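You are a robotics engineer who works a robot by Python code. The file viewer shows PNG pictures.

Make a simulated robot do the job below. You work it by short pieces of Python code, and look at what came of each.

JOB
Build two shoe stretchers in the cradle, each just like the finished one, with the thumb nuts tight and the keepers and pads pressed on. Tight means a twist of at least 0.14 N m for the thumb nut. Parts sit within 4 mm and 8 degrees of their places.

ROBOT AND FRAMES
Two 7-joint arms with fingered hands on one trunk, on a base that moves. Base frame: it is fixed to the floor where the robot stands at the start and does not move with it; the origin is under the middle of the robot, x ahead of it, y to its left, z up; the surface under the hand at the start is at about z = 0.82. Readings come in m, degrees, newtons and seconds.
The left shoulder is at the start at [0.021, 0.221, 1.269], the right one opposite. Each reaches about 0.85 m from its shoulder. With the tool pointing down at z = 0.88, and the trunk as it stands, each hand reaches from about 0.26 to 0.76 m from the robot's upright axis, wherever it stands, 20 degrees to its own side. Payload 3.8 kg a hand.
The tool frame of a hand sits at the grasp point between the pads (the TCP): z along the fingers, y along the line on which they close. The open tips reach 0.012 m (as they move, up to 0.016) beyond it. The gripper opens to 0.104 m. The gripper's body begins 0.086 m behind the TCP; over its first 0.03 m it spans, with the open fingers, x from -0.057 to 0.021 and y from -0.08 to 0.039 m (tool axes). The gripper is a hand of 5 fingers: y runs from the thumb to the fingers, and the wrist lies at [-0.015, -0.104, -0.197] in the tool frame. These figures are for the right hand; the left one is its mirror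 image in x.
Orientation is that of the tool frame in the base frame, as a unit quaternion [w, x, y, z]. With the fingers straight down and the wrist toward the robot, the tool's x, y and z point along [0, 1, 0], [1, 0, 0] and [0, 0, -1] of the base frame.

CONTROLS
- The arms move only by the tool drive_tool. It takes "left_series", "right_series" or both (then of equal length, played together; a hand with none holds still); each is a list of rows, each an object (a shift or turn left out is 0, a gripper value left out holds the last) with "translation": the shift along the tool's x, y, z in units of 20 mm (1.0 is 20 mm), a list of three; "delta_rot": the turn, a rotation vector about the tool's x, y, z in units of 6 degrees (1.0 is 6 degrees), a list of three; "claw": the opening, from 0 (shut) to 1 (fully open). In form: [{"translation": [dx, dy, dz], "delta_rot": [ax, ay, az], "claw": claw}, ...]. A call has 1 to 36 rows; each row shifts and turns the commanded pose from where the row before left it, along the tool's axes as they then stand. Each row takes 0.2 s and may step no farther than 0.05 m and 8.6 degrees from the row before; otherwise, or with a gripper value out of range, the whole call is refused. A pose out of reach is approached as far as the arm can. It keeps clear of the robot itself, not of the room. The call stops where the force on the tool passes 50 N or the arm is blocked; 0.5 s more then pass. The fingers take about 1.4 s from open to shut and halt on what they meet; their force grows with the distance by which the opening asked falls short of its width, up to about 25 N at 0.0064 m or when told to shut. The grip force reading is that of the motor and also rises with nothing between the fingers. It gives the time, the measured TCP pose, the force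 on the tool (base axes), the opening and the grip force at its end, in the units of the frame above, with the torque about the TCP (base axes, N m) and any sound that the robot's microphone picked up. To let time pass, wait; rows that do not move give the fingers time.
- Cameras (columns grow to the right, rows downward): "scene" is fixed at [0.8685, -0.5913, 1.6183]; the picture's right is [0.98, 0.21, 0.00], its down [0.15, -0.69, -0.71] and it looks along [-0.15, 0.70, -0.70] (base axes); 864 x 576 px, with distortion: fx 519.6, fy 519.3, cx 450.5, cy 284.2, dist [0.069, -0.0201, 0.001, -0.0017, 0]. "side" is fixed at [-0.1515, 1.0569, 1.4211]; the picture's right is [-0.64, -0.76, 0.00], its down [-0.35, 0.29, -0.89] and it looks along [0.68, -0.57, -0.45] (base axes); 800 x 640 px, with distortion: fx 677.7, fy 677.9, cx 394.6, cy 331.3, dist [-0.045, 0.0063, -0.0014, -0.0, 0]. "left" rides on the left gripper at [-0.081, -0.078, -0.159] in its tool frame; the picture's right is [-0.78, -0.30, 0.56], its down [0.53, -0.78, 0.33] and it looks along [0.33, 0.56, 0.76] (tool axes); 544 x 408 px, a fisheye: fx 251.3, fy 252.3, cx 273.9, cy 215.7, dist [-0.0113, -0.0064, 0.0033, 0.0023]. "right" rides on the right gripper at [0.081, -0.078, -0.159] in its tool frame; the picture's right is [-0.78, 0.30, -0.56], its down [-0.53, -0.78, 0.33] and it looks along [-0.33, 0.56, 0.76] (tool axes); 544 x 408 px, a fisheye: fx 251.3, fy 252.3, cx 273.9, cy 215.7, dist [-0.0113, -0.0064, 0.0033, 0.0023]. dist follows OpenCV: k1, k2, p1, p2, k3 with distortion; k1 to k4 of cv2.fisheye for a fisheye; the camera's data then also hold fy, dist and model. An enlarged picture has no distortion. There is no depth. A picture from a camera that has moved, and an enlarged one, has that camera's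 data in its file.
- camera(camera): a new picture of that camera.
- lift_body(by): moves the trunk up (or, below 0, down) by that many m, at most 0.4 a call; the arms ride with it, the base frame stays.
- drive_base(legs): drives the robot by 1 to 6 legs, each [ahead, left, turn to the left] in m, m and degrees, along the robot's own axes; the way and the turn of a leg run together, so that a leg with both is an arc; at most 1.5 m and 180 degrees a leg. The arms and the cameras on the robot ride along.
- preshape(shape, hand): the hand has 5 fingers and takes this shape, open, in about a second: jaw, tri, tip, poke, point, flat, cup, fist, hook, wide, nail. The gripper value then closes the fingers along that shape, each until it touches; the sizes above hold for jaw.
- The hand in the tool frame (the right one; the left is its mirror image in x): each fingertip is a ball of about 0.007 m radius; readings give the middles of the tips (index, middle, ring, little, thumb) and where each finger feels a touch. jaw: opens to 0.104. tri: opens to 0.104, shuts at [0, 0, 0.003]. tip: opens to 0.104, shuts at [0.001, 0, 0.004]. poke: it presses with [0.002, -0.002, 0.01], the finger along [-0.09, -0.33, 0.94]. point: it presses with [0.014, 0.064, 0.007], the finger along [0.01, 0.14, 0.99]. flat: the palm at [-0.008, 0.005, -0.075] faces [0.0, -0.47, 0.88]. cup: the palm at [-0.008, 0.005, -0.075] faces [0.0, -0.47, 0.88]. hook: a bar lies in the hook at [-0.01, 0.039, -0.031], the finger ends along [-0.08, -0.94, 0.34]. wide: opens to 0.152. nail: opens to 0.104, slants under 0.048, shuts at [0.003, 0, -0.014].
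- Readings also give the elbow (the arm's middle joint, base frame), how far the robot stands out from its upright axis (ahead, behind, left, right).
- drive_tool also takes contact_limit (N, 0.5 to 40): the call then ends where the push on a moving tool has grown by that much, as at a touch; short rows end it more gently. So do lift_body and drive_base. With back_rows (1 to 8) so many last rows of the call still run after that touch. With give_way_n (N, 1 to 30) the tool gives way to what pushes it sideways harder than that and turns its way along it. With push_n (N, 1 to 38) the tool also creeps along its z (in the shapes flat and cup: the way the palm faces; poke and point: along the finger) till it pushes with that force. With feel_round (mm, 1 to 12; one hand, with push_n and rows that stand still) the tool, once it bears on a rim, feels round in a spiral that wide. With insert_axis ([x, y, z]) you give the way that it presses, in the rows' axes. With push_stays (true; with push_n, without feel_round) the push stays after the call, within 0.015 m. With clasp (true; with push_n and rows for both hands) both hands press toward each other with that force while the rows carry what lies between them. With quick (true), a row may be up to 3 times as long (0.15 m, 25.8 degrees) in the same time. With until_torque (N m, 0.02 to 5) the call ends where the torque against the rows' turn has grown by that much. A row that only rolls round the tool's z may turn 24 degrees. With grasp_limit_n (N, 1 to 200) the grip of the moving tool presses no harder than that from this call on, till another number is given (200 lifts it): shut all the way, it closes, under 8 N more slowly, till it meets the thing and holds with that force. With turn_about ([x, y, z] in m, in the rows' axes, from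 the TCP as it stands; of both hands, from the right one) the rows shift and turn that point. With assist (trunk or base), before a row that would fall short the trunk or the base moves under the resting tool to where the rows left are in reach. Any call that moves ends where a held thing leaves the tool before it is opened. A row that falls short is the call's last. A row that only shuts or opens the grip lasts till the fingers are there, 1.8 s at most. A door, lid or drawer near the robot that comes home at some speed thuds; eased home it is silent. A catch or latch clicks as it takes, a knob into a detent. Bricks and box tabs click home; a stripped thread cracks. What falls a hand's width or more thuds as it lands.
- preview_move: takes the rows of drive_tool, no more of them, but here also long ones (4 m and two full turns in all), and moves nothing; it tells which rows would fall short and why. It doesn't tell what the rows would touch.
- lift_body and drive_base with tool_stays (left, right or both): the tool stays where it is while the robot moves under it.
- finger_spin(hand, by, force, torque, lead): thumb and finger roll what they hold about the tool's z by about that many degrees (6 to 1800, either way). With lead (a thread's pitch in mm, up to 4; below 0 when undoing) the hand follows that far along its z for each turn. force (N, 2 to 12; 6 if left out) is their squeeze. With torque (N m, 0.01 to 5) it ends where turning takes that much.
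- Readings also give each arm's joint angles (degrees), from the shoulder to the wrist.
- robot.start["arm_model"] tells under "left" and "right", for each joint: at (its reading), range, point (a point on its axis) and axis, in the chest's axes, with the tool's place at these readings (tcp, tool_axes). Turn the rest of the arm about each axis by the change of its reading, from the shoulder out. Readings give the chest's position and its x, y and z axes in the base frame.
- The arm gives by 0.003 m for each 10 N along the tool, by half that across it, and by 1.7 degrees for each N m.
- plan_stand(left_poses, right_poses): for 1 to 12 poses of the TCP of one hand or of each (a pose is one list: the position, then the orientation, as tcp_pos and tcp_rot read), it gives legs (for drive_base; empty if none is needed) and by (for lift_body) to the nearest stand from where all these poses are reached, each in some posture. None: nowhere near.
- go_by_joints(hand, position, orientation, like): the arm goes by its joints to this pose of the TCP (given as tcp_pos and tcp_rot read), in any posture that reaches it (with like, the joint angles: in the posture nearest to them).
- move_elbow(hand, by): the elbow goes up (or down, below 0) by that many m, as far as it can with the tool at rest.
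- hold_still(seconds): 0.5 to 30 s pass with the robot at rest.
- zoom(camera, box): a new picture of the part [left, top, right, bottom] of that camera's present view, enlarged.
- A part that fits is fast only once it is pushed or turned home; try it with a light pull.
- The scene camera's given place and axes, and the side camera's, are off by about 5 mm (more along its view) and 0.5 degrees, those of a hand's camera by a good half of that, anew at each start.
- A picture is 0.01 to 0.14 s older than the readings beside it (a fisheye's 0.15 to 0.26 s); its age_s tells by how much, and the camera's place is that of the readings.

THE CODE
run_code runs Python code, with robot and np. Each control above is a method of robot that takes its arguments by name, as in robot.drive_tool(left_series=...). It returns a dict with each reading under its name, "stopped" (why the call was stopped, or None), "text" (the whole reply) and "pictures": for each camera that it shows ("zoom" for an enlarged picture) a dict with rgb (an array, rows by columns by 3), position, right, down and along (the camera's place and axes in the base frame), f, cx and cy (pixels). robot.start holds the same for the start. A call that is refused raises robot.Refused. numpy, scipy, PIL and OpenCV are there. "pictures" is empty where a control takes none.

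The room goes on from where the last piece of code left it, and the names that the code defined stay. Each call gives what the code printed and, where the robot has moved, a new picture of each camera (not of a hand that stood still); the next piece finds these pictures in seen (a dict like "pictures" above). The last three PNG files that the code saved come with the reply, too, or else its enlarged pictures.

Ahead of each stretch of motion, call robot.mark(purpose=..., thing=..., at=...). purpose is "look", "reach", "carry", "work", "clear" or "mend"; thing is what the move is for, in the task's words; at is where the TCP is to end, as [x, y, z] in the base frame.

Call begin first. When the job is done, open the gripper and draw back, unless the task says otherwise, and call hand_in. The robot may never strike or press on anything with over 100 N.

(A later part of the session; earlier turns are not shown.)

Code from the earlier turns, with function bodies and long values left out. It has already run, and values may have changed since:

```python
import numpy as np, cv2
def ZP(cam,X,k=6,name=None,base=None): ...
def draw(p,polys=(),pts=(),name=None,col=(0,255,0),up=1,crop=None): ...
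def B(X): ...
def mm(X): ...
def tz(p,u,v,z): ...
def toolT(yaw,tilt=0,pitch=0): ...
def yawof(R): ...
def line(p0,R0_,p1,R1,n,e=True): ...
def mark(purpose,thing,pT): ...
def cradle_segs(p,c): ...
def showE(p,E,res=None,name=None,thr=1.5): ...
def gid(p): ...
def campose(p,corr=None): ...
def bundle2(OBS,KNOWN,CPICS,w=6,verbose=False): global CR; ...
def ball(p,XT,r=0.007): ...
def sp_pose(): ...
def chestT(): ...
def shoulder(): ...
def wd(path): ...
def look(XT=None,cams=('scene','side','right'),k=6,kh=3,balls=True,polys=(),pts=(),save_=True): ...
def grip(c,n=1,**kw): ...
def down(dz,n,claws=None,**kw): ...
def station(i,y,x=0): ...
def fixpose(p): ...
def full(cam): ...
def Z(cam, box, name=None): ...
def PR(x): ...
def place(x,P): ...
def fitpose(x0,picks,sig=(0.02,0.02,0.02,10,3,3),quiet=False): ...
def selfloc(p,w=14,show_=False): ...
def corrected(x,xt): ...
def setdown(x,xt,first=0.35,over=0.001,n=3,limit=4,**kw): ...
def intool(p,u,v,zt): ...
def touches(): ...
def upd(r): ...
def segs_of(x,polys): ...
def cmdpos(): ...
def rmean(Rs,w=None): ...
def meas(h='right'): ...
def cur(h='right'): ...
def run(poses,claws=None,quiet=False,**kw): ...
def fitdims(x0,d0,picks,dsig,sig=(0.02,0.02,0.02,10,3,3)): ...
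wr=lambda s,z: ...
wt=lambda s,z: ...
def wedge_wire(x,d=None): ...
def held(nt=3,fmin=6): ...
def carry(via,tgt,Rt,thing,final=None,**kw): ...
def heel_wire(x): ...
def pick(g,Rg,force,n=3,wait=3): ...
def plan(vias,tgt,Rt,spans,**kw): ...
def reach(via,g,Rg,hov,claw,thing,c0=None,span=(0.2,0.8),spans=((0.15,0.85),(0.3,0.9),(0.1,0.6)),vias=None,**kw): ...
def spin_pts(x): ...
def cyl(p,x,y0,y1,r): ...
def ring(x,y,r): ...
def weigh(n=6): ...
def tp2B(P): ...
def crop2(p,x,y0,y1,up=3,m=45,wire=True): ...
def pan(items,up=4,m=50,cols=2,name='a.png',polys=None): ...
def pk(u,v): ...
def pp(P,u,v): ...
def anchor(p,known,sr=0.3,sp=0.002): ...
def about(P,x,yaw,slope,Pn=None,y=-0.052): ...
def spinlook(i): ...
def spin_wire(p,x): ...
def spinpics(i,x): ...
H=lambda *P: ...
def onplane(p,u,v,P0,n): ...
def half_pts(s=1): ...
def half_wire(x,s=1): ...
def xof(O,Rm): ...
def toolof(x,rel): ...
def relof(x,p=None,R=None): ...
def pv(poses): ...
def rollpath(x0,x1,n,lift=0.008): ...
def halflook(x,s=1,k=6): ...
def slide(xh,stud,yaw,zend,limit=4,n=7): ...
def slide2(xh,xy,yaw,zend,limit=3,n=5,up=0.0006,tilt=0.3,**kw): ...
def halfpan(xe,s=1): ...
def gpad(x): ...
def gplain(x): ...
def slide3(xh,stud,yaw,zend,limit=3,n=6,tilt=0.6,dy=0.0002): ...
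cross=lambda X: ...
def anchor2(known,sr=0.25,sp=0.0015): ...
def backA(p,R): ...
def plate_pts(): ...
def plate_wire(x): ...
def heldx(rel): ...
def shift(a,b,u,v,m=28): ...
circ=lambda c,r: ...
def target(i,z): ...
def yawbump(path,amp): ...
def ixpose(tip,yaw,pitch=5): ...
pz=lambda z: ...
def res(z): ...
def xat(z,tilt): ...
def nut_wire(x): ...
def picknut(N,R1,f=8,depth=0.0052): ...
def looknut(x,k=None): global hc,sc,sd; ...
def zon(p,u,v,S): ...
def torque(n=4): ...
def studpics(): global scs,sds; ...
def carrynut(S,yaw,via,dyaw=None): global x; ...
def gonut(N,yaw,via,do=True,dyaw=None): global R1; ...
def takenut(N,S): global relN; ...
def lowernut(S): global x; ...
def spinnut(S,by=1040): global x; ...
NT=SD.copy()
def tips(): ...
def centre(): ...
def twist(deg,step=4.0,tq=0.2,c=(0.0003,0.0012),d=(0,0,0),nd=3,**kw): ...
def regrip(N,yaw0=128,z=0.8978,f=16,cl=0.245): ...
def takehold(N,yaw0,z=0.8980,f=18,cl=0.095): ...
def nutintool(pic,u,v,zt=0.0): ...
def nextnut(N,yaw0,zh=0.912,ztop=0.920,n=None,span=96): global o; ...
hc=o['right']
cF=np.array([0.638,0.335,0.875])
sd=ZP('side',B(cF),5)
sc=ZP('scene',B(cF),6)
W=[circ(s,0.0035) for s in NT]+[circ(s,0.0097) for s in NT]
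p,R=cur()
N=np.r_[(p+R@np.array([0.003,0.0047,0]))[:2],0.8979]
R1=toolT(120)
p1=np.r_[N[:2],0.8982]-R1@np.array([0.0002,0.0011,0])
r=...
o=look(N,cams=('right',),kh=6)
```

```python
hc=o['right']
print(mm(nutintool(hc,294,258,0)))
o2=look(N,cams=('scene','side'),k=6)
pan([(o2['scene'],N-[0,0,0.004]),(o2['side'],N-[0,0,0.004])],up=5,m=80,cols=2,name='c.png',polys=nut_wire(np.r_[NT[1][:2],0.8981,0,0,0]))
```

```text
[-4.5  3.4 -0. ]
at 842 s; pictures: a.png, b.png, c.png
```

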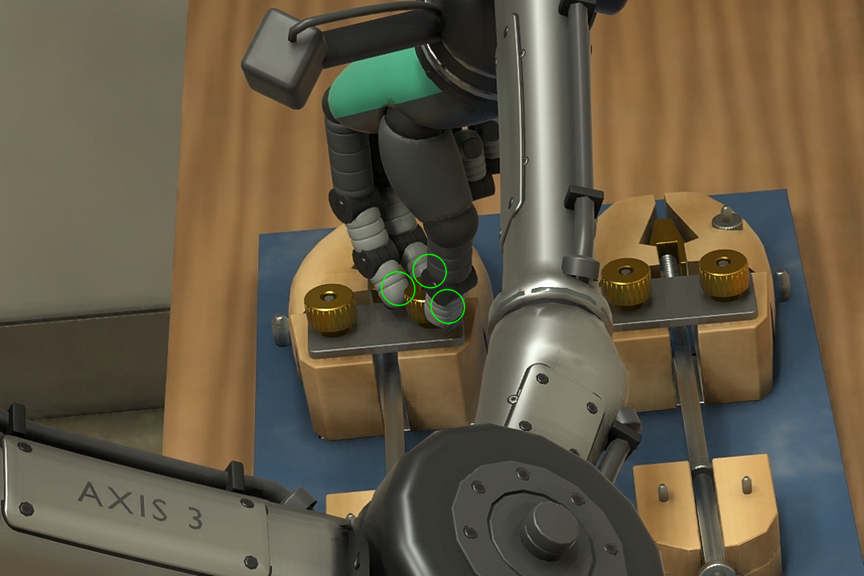

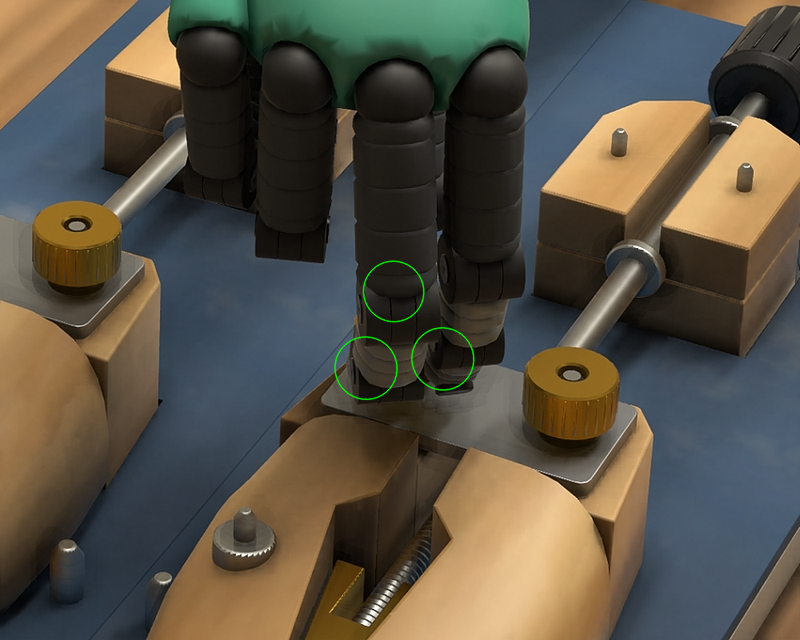

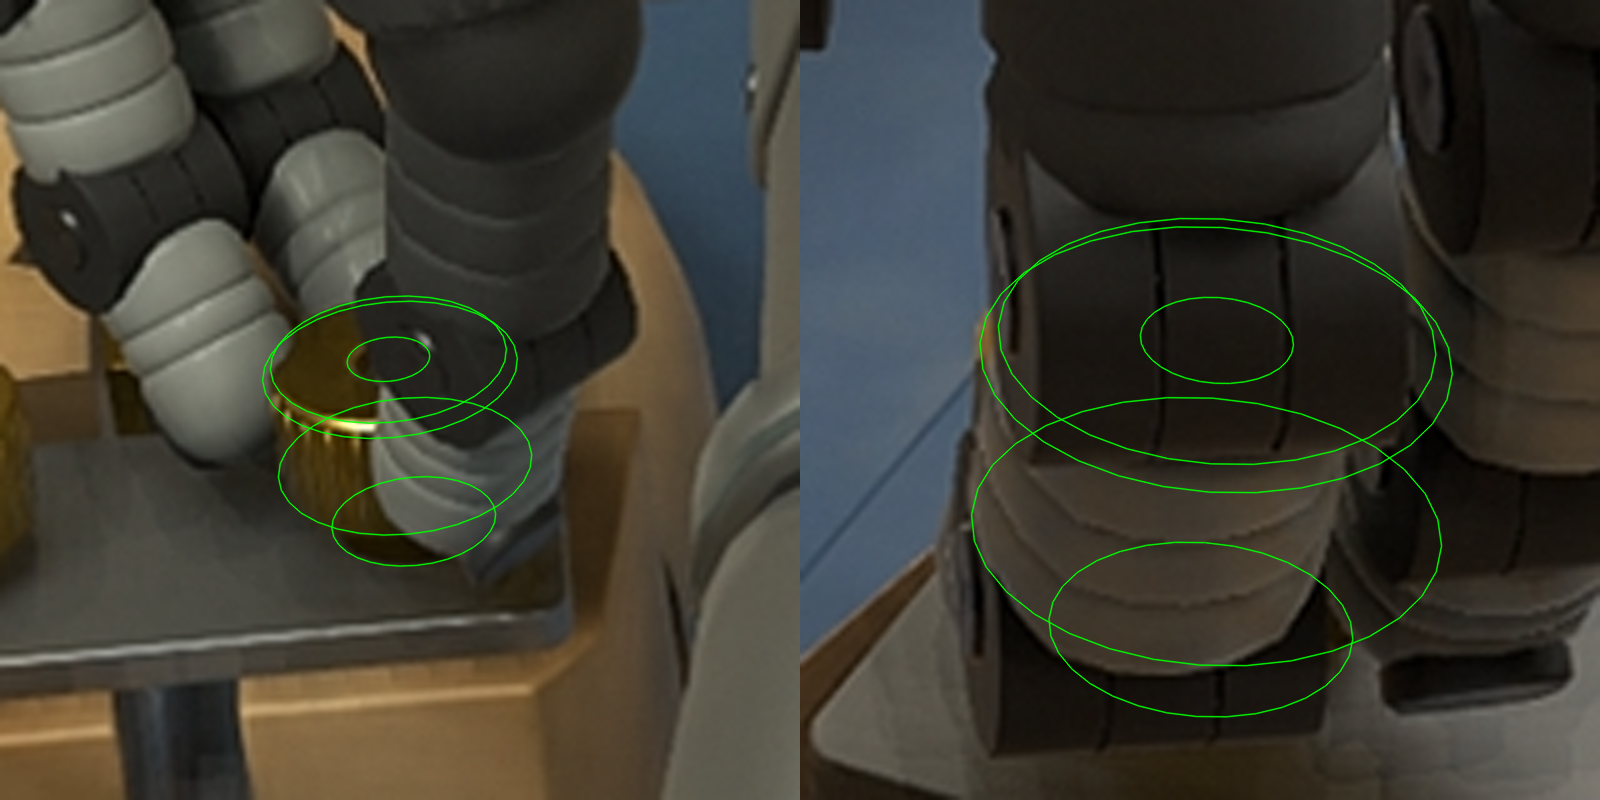

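```python
def recentre(dx,dy,dz=0,cl=0.09):
    p,R=cur(); p1=p+R@np.array([dx,dy,dz])
    r=run([(p,R),(p,R),(p1,R),(p1,R),(p1,R),(p1,R),(p1,R)],[0.19,0.19,0.19,0.19,cl,cl,cl]); tips(); print(centre())
    global o; o=look(N,cams=('right',),kh=6)
recentre(-0.002,0.0007,0.0007)
```

```text
t 843.5 stop: None | tcp [536.  321.2 897.5] yaw 120.0 lean [-0.  0.] F [-0.2  0.4  0.4] M [0.01 0.05 0.02] w 0.0179 g 12.8
   q [47.3, 44.1, -35.4, 92.9, 77.1, -74.0, -33.8] elbow [ 0.552 -0.08   1.026] chest z 1.1819
   > right_mean force: [-0.27, 0.17, 0.26]
   > right_touch: [[0.0071, 0.0114, 0.0028], [-0.0053, 0.0108, 0.0029], -, -, [0.0011, -0.0086, 0.0017]]
   > right joints allow a turn about the tool's z of: [190.0, -140.0]
[[9.2, 15.0, 2.9], [-8.8, 15.5, 3.5], [-0.1, -13.0, 2.1]]
(array([0.0013, 0.0022]), np.float64(0.01083368357880279))
at 843 s; pictures: scene, side, a.png
```

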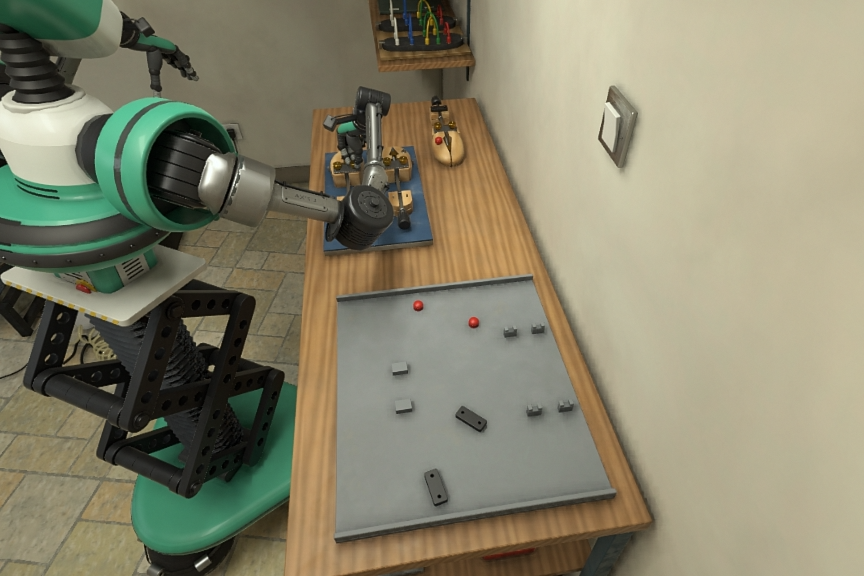

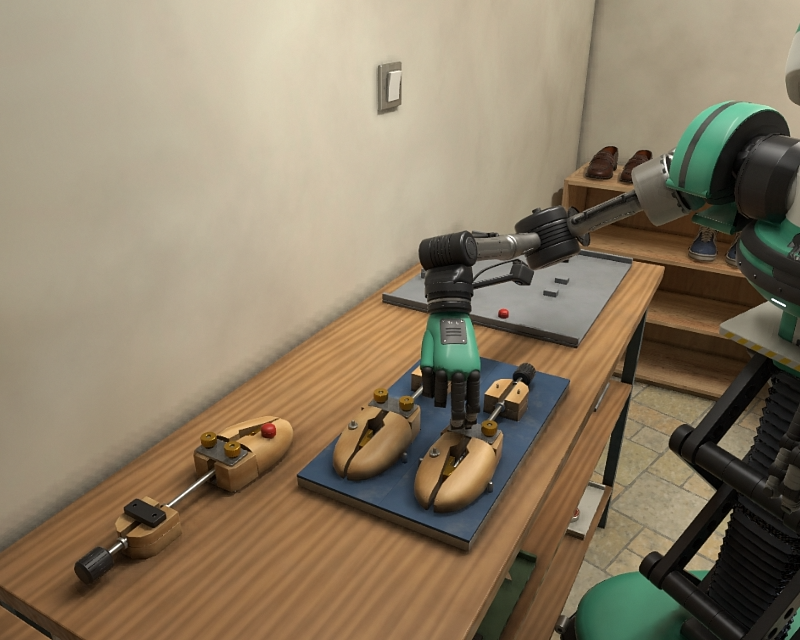

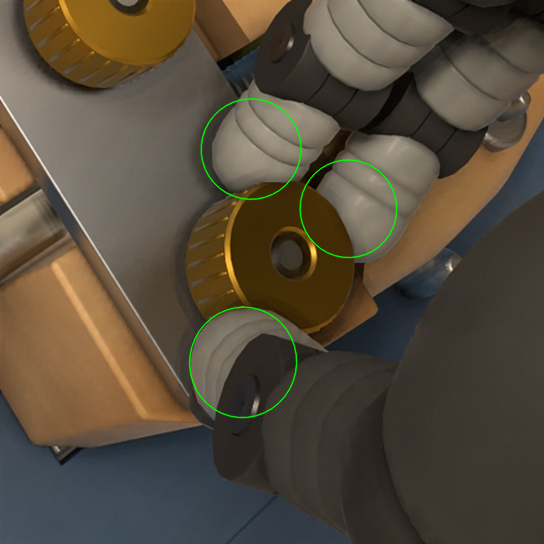

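```python
mark('work','thumb nut',cur()[0])
print(mm(nutintool(o['right'],294,256)))
r=twist(60,5,0.20,c=(0.0004,0.0018),d=(0,0,-0.0006),nd=12)
print(centre(), r['stopped'])
r2=grip(0.19,1); tips()
o=look(N,cams=('side','right'),kh=6)
```

```text
[-1.6  3.6 -0. ]
t 847.1 stop: stopped in row 10 (right hand): the torque grew by the amount asked; the commanded pose is now the measured one | tcp [533.1 319.6 897.7] yaw 73.5 lean [-0.   0.1] F [-1.3 -0.4  1.6] M [-0.01  0.01  0.22] w 0.0144 g 18.2
   q [40.3, 44.8, -35.5, 109.7, 41.6, -74.3, 25.6] elbow [ 0.547 -0.101  1.01 ] chest z 1.1819
   > right_touch: [[0.0065, 0.0111, 0.0029], [-0.0055, 0.0108, 0.0037], -, -, [0.0016, -0.0081, 0.0012]]
   > right joints allow a turn about the tool's z of: [70.0, -180.0]
   > stopped in row 10 (right hand): the torque grew by the amount asked; the commanded pose is now the measured one
[[8.7, 13.3, 2.8], [-7.7, 15.3, 4.1], [-0.1, -13.0, 2.1]]
(array([0.0007, 0.0024]), np.float64(0.010488533265648654)) stopped in row 10 (right hand): the torque grew by the amount asked; the commanded pose is now the measured one
t 848.2 stop: None | tcp [533.1 319.6 897.7] yaw 73.5 lean [-0.   0.1] F [-0.4  0.1 -0.6] M [ 0.04 -0.01 -0.03] w 0.0206 g 0.0
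   q [40.2, 44.8, -35.5, 109.7, 41.3, -74.4, 25.9] elbow [ 0.547 -0.101  1.01 ] chest z 1.1819
   > right_mean force: [-0.76, -0.08, 0.13]
   > right_touch: [[0.0042, 0.0106, 0.0035], -, -, -, -]
   > right joints allow a turn about the tool's z of: [70.0, -180.0]
[[9.0, 15.4, 3.0], [-8.1, 17.0, 3.9], [0.3, -15.6, 2.0]]
at 848 s; pictures: scene, right, side, a.png, b.png
```

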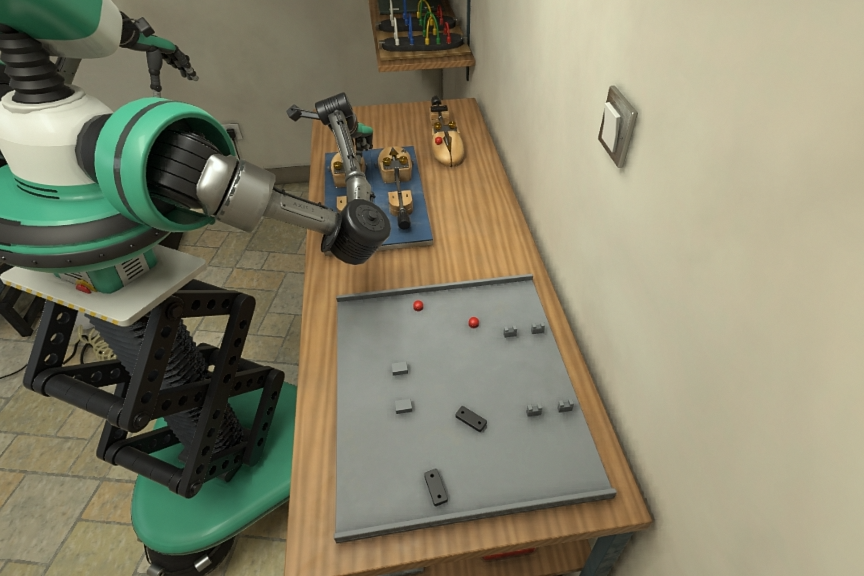

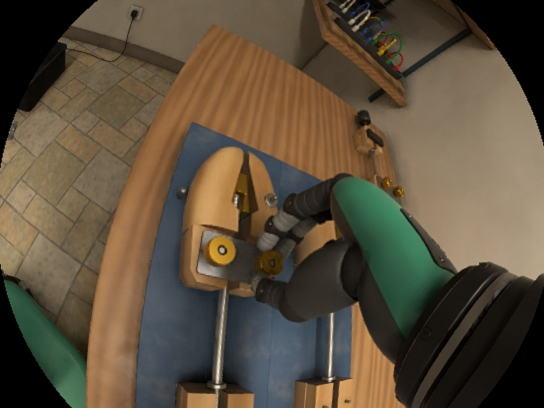

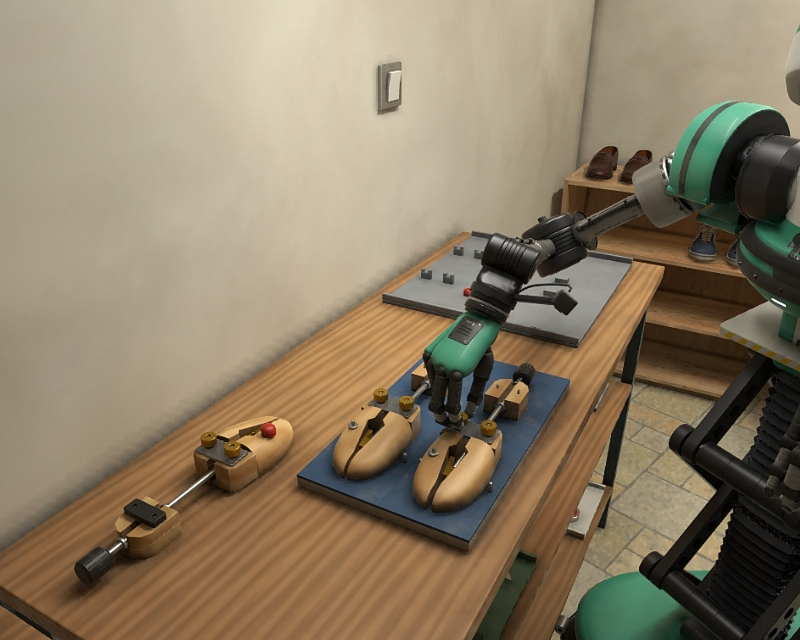

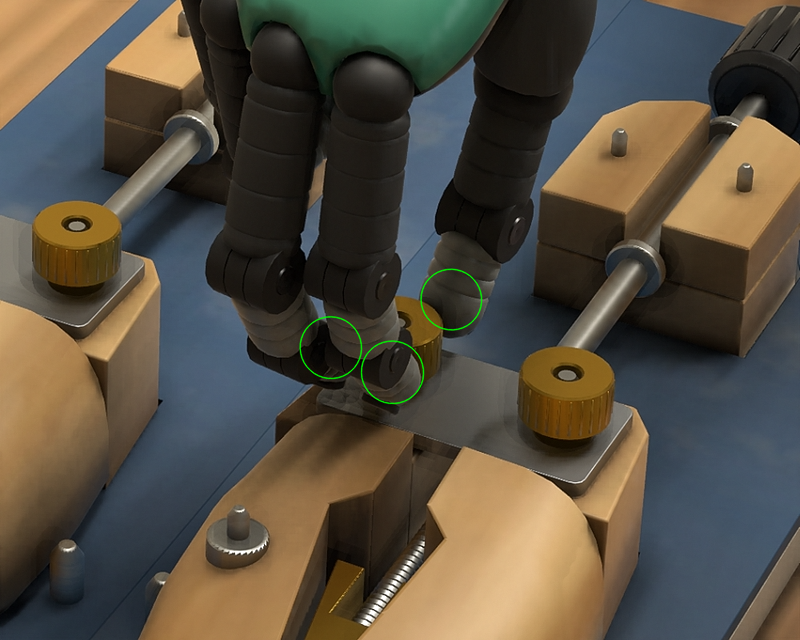

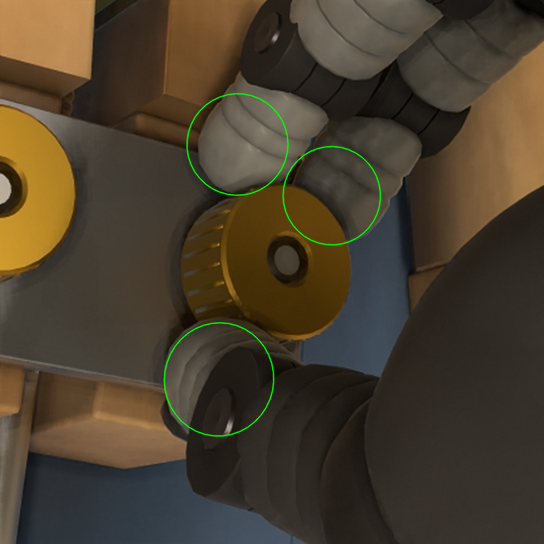

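```python
def nextnut(N,yaw0,zh=0.912,ztop=0.920,n=None,span=96):
    global o
    p,R=cur(); y0=yawof(R); R1=toolT(yaw0); p1=np.r_[N[:2],zh]-R1@np.array([0.0003,0.0011,0])
    n=n or max(8,int(np.ceil(abs(yaw0-y0)/8.0))+1); path=[(p+[0,0,0.002],R),(p+[0,0,0.007],R)]
    for k in range(1,n+1):
        e=np.clip((k-2)/(n-3),0,1); e=e*e*(3-2*e)
        z=np.interp(k,[0,1,2,3,n-2,n],[p[2],p[2]+0.014,ztop-0.002,ztop,ztop,zh])
        path.append((np.r_[p[:2]+(p1[:2]-p[:2])*e,z],toolT(y0+(yaw0-y0)*k/n)))
    ok=pv(path+[(p1-[0,0,0.014],R1)]+[(p1-[0,0,0.014],toolT(y)) for y in np.arange(yaw0-8,yaw0-span-1,-8)])
    if ok:
        mark('reach','thumb nut',np.r_[N[:2],0.898])
        r=run(path+[path[-1]]*2,[0.23]+[0.265]*(len(path)+1))
        o=look(N,cams=('side','right'),kh=6)
    return ok
X=tz(o['side'],567,374,0.8981); print(mm(X))
N=np.r_[X[:2]+[0.0012,0.0008],0.898]
nextnut(N,138,span=90)
```

```text
[492.2 323.1 898.1]
preview(25): every row is in reach
t 851.2 stop: None | tcp [494.  323.9 911.8] yaw 138.0 lean [-0. -0.] F [ 1.3  0.5 -0.2] M [ 0.02 -0.02  0.02] w 0.0266 g 0.0
   q [51.5, 39.0, -37.3, 90.4, 82.6, -82.2, -47.1] elbow [ 0.546 -0.051  1.026] chest z 1.1819
   > right_mean force: [0.06, -0.14, -0.24]
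   > right joints allow a turn about the tool's z of: [120.0, -130.0]
at 851 s; pictures: scene, right, side, a.png, b.png
```

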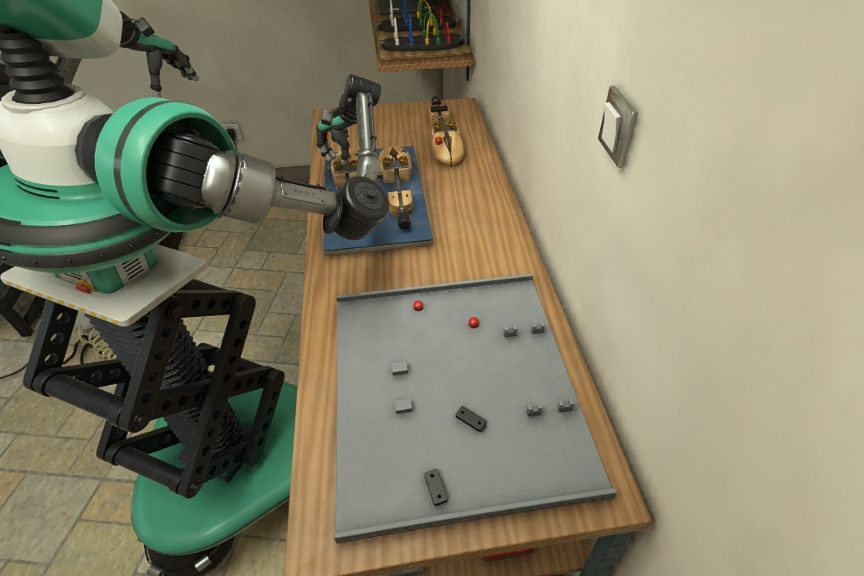

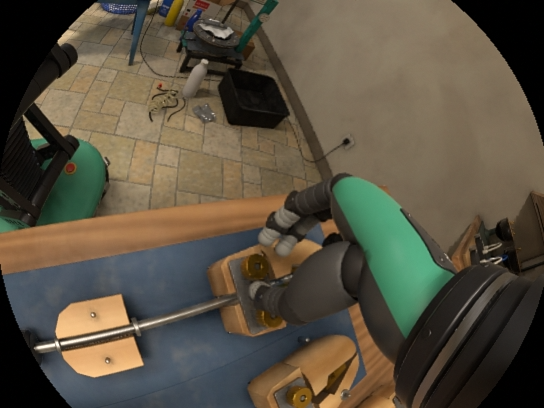

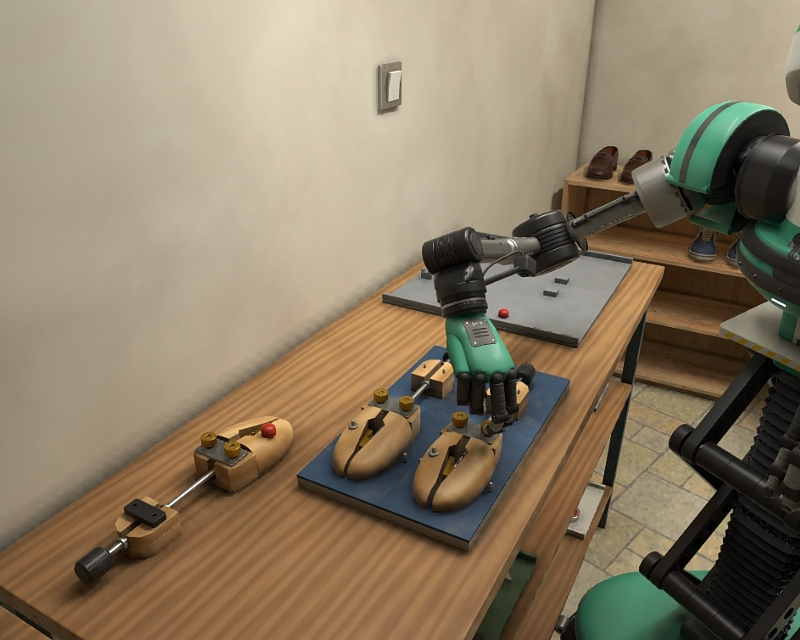

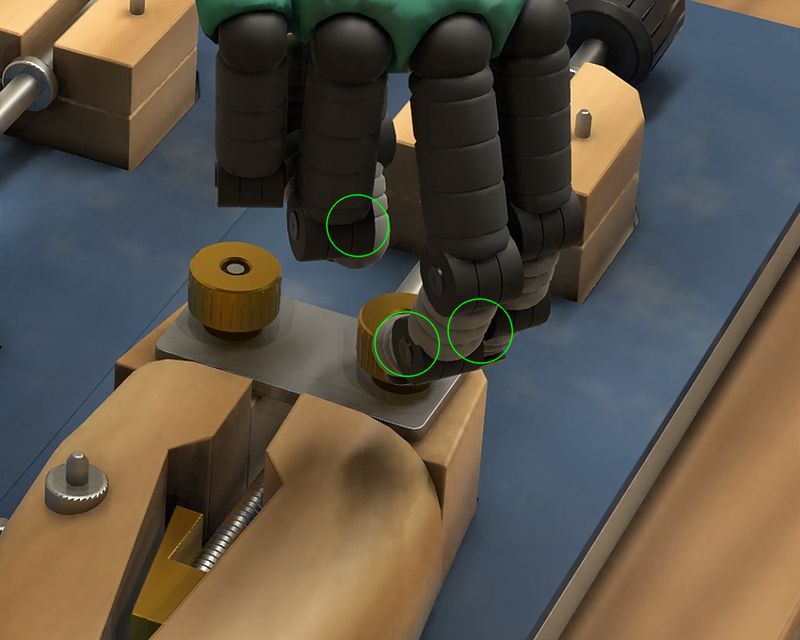

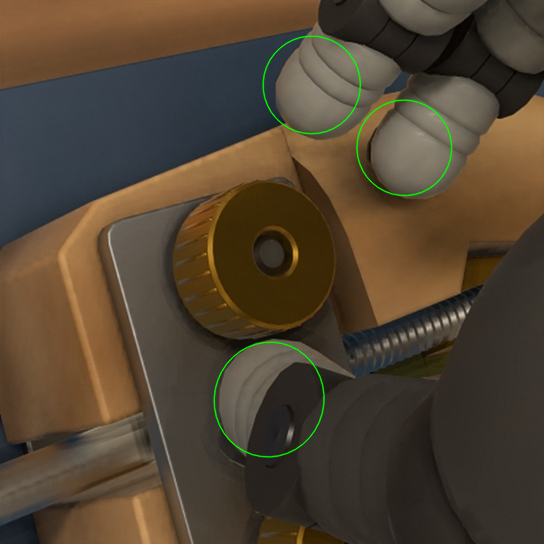

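```python
p,R=cur(); v=nutintool(o['right'],275,251,p[2]-0.8976); e=v[:2]-[-0.0016,0.0035]; print(mm(v),mm(e))
assert np.abs(e).max()<0.004
R1=toolT(138); p1=p+R@np.r_[e,0]; p1[2]=0.8976
r=run(line(p,R,p1+[0,0,0.001],R1,4),[0.265,0.265,0.22,0.22],contact_limit=4)
if not r['stopped']:
    r=run([(p1,R1)]*3,[0.105]*3,grasp_limit_n=18); tips(); print(centre())
o=look(N,cams=('right',),kh=6)
```

```text
[ 1.1 -0.2 14.2] [ 2.7 -3.7]
t 852.5 stop: None | tcp [495.3 319.6 898.1] yaw 138.0 lean [-0. -0.] F [1.3 0.3 0.3] M [-0.03  0.04 -0.01] w 0.0226 g 0.1
   q [49.6, 39.7, -37.2, 90.8, 82.4, -80.9, -48.0] elbow [ 0.547 -0.059  1.024] chest z 1.1819
   > right joints allow a turn about the tool's z of: [200.0, -130.0]
t 854.0 stop: None | tcp [495.1 319.6 897.4] yaw 138.0 lean [-0. -0.] F [-0.4  2.1 -0.5] M [ 0.02  0.03 -0.03] w 0.0167 g 16.4
   q [49.5, 39.8, -37.2, 91.0, 82.4, -80.9, -47.9] elbow [ 0.547 -0.059  1.024] chest z 1.1819
   > right_mean force: [-1.57, 1.09, -0.09]
   > right_touch: [[0.0064, 0.0118, 0.0038], [-0.0056, 0.0113, 0.0032], -, -, [0.0001, -0.0074, 0.0019]]
   > right joints allow a turn about the tool's z of: [200.0, -130.0]
[[8.7, 14.9, 3.9], [-8.4, 15.4, 2.9], [-0.3, -11.8, 2.5]]
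(array([0.0008, 0.003 ]), np.float64(0.010439114130869268))
at 854 s; pictures: scene, right, side, a.png
```

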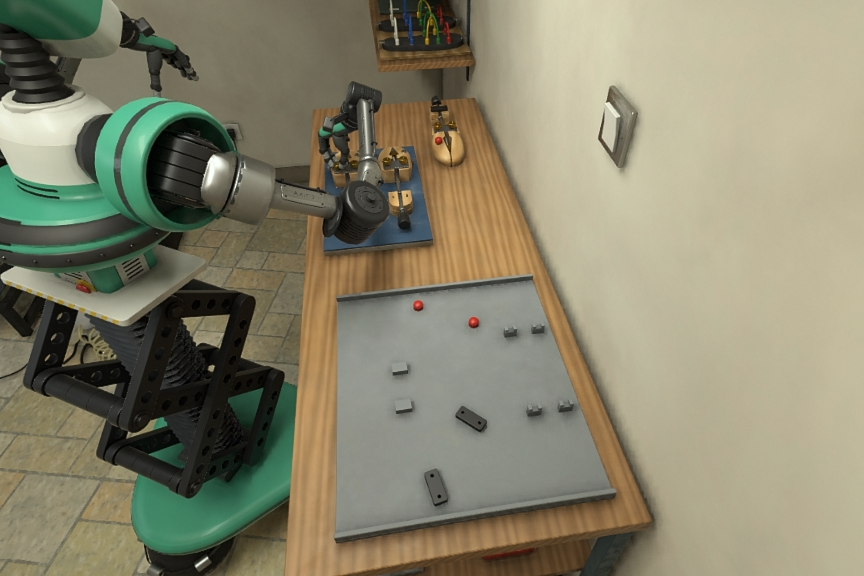

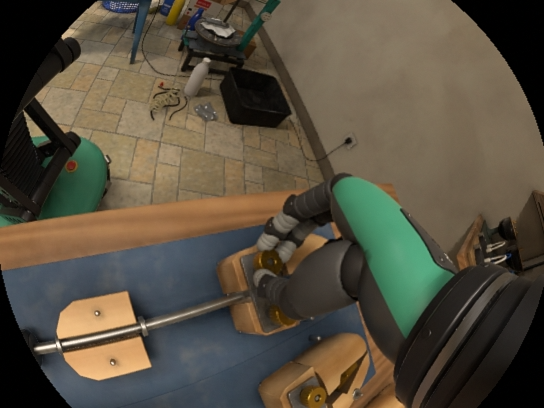

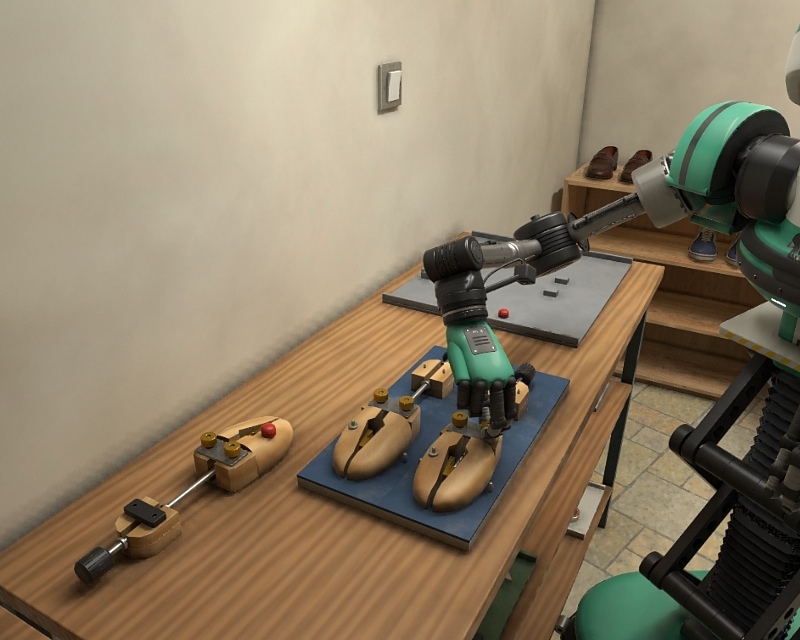

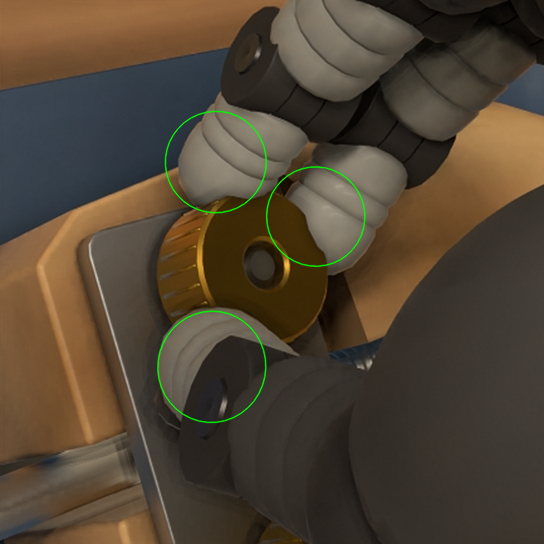

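```python
mark('work','thumb nut',cur()[0])
print(mm(nutintool(o['right'],264,263)))
p,R=cur(); N=np.r_[(p+R@np.array([0.0005,0.0027,0]))[:2],0.898]; print(mm(N))
r=twist(88,5.5,0.20,c=(0.0005,0.0027),d=(0,0,-0.0007),nd=12)
print(centre(), r['stopped'])
r2=grip(0.19,1); tips()
o=look(N,cams=('side','right'),kh=6)
```

```text
[-1.2  3.7  0. ]
[492.7 321.  898. ]
t 858.0 stop: None | tcp [491.3 319.2 896.9] yaw 50.0 lean [-0.  0.] F [0.6 2.4 0.1] M [0.04 0.   0.11] w 0.0151 g 15.6
   q [39.7, 35.5, -39.8, 115.3, 20.8, -91.8, 52.9] elbow [ 0.522 -0.067  0.981] chest z 1.1818
   > right_touch: [[0.0064, 0.0108, 0.0043], [-0.0062, 0.0109, 0.004], -, -, [-0.0012, -0.0073, 0.0022]]
   > right joints allow a turn about the tool's z of: [40.0, -220.0]
[[9.0, 13.7, 4.1], [-8.7, 15.0, 2.5], [-1.1, -12.1, 2.0]]
(array([0.    , 0.0028]), np.float64(0.01020165278176948)) None
t 858.9 stop: None | tcp [491.2 319.3 896.9] yaw 49.9 lean [0. 0.] F [0.6 1.8 0.5] M [ 0.01 -0.    0.01] w 0.0189 g 0.0
   q [39.7, 35.5, -39.8, 115.3, 20.8, -92.0, 52.9] elbow [ 0.522 -0.067  0.981] chest z 1.1818
   > right_mean force: [-1.24, 1.59, 1.17]
   > right_touch: [[0.0044, 0.0124, 0.0041], [-0.006, 0.0108, 0.0049], -, -, -]
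   > right joints allow a turn about the tool's z of: [40.0, -220.0]
[[9.1, 16.0, 3.9], [-8.5, 17.2, 3.4], [-1.4, -14.9, 2.3]]
at 859 s; pictures: scene, right, side, a.png, b.png
```

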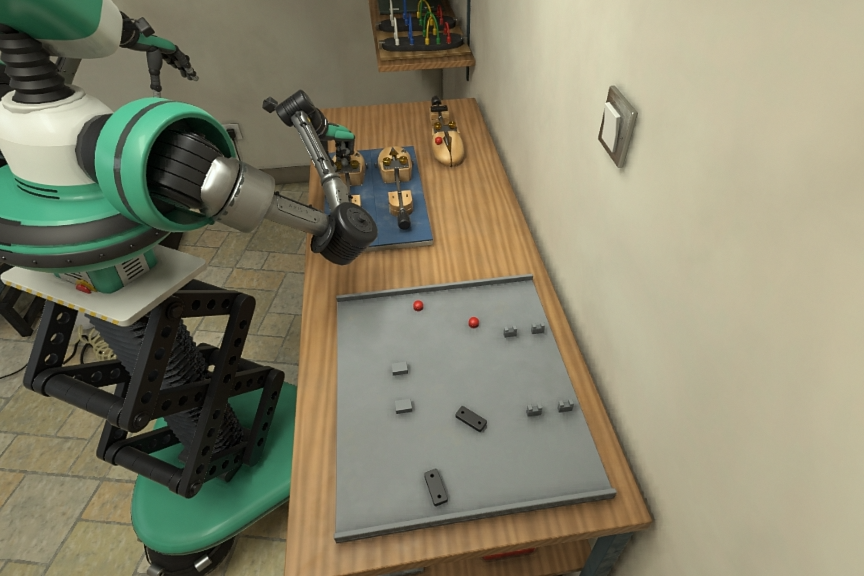

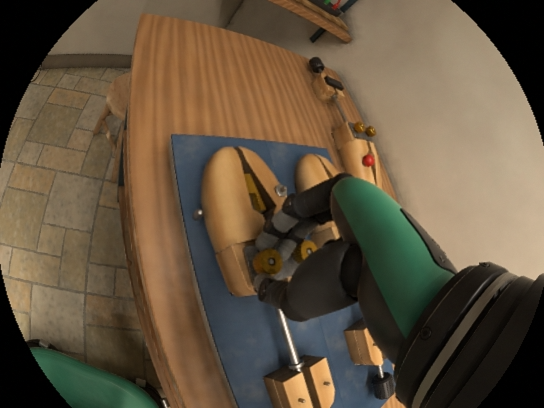

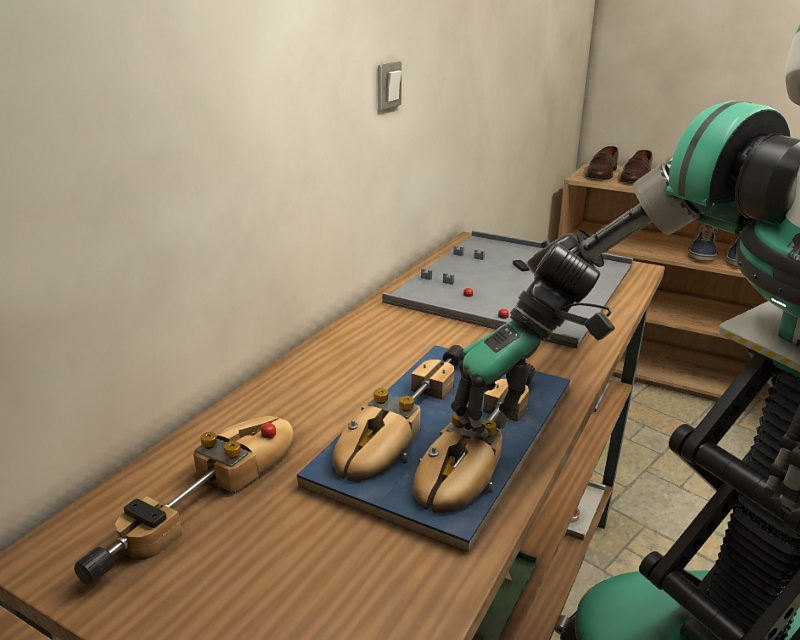

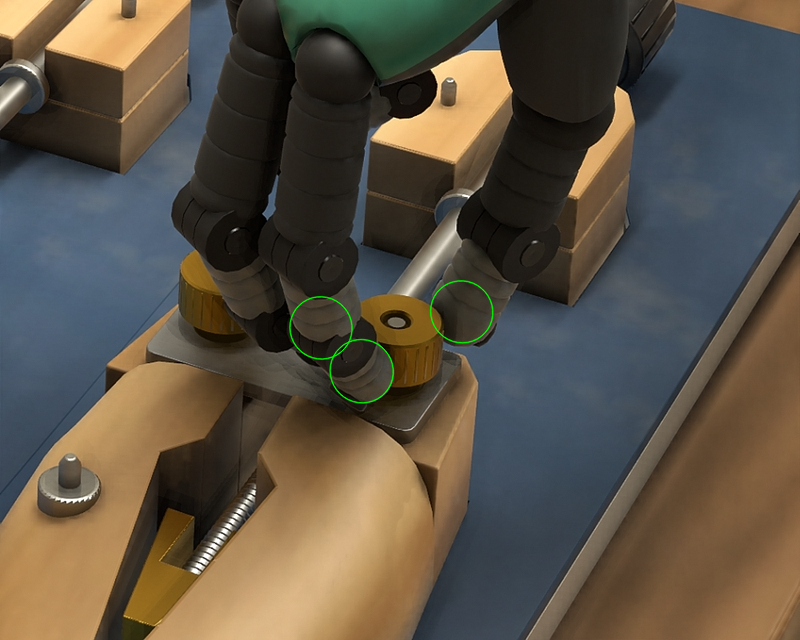

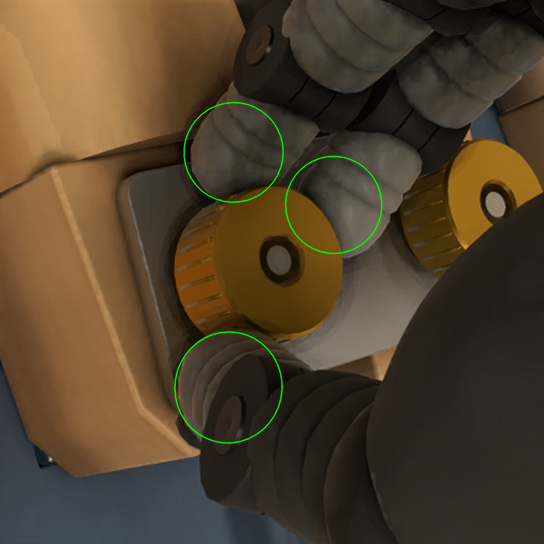

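```python
def regrip(N,yaw0,z=0.8975,cl=0.245,cg=0.09,c=(0.0004,0.0018)):
    p,R=cur(); y0=yawof(R)
    n=int(np.ceil((yaw0-y0)/8.2)); path=[(np.r_[N[:2],p[2]+0.001]-R@np.array([0.0002,0.0014,0]),R),(np.r_[N[:2],p[2]+0.002]-R@np.array([0.0002,0.001,0]),R)]
    for k in range(1,n+1):
        Rk=toolT(y0+(yaw0-y0)*k/n)
        path.append((np.r_[N[:2],z+0.002]-Rk@np.array([0.0002,0.001,0]),Rk))
    R1=toolT(yaw0); p1=np.r_[N[:2],z]-R1@np.array([c[0],c[1],0])
    r=run(path+[(p1+[0,0,0.0006],R1)],[cl]*(len(path))+[0.21])
    if r['stopped']: return r
    r=run([(p1,R1)]*3,[cg]*3); tips(); print(centre())
    global o; o=look(N,cams=('right',),kh=6); return r
r=regrip(N,138)
```

```text
t 862.2 stop: None | tcp [493.9 319.9 898. ] yaw 138.0 lean [0. 0.] F [-0.4  0.1  0. ] M [0.   0.01 0.02] w 0.022 g 0.1
   q [50.7, 40.2, -38.8, 90.6, 83.5, -80.7, -47.9] elbow [ 0.547 -0.061  1.028] chest z 1.1802
   > right_touch: [[0.0044, 0.0105, 0.0031], [-0.006, 0.0126, 0.0029], -, -, [-0.0017, -0.0083, 0.0017]]
   > right joints allow a turn about the tool's z of: [200.0, -130.0]
t 863.5 stop: None | tcp [494.2 320.  897.5] yaw 138.0 lean [0. 0.] F [ 0.5 -1.2  0.9] M [-0.    0.02 -0.01] w 0.0166 g 18.0
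   q [50.7, 40.2, -38.8, 90.6, 83.4, -80.6, -47.9] elbow [ 0.547 -0.061  1.028] chest z 1.1802
   > right_mean force: [0.38, -0.6, 0.66]
   > right_touch: [[0.0054, 0.0103, 0.0028], [-0.0065, 0.0125, 0.0029], -, -, [-0.0006, -0.007, 0.0012]]
   > right joints allow a turn about the tool's z of: [200.0, -130.0]
[[7.9, 14.6, 3.4], [-8.5, 15.0, 2.9], [1.1, -12.1, 2.3]]
(array([-0.0021,  0.0032]), np.float64(0.010303802492851927))
at 863 s; pictures: scene, right, side, a.png
```

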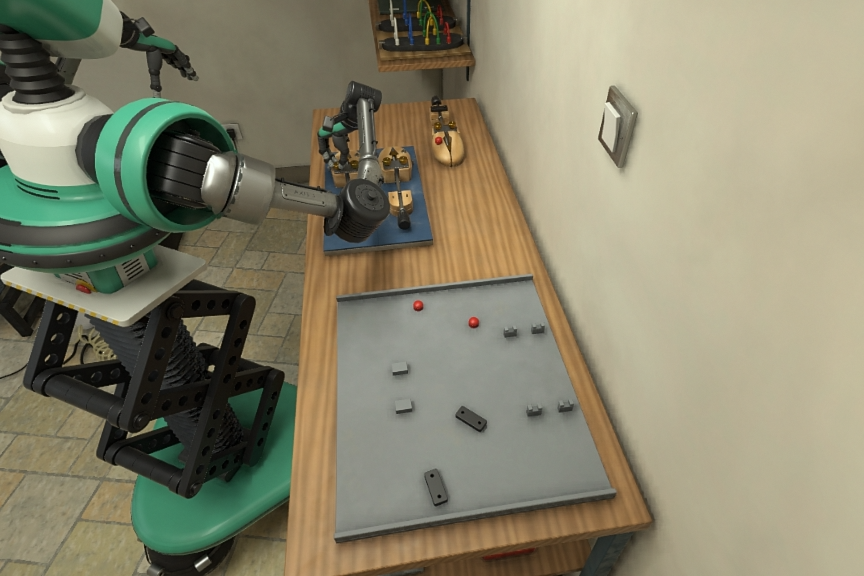

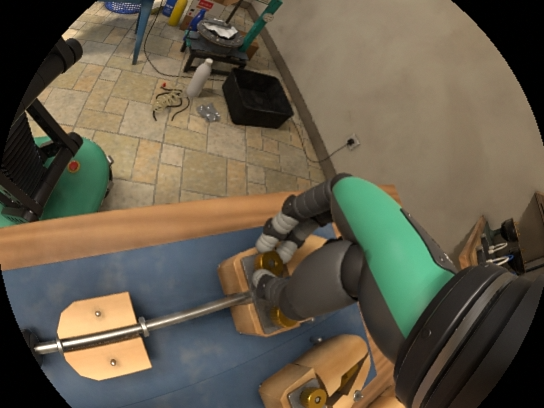

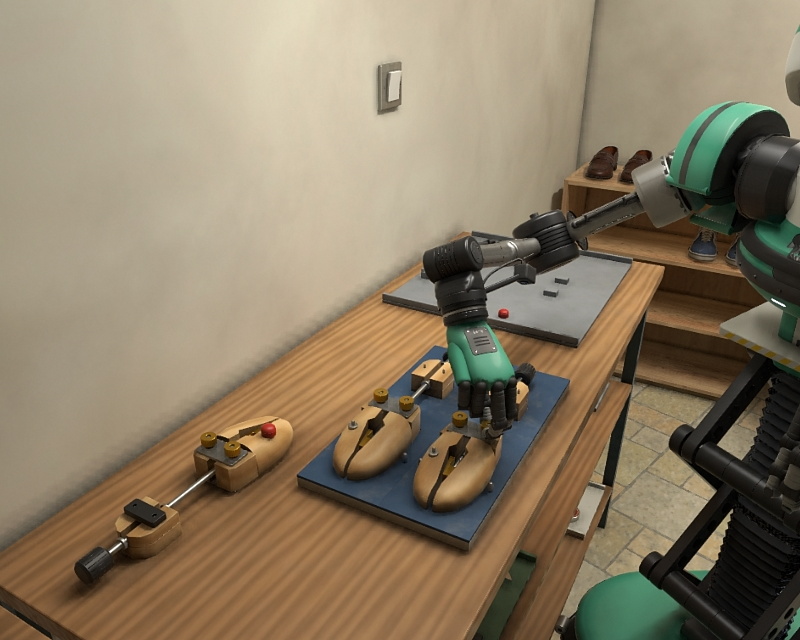

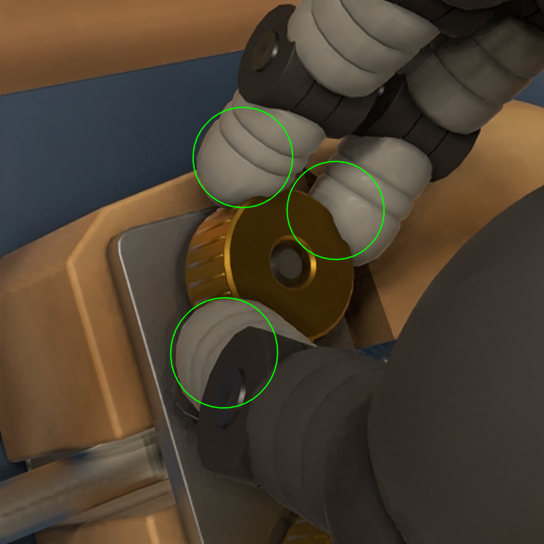

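```python
print(mm(nutintool(o['right'],293,262)))
```

```text
[-4.1  2.7 -0. ]
at 863 s; pictures: none, as the robot has not moved
```

```python
recentre(-0.0018,0.0004,0.0003)
c,rad=centre()
if abs(c[0]-0.0004)<0.0013:
    r=twist(88,5.5,0.20,c=(0.0004,0.0025),d=(0,0,-0.0005),nd=12)
    print(centre(), r['stopped'])
    r2=grip(0.20,1); tips()
    o=look(N,cams=('side','right'),kh=6)
```

```text
t 865.6 stop: None | tcp [495.5 321.4 896.7] yaw 138.0 lean [0.  0.1] F [-0.3  0.8 -0.3] M [-0.02  0.02 -0.02] w 0.0166 g 12.7
   q [50.9, 40.0, -38.8, 90.0, 83.4, -80.7, -48.2] elbow [ 0.547 -0.059  1.025] chest z 1.1802
   > right_mean force: [-0.28, -0.28, -0.13]
   > right_touch: [[0.0062, 0.0117, 0.0045], [-0.0048, 0.01, 0.0031], -, -, [-0.0001, -0.0082, 0.0023]]
   > right joints allow a turn about the tool's z of: [200.0, -130.0]
[[8.2, 15.4, 4.2], [-9.1, 13.9, 3.2], [0.8, -12.8, 2.7]]
(array([0.0021, 0.0021]), np.float64(0.010488473911323593))
at 866 s; pictures: scene, side, a.png
```

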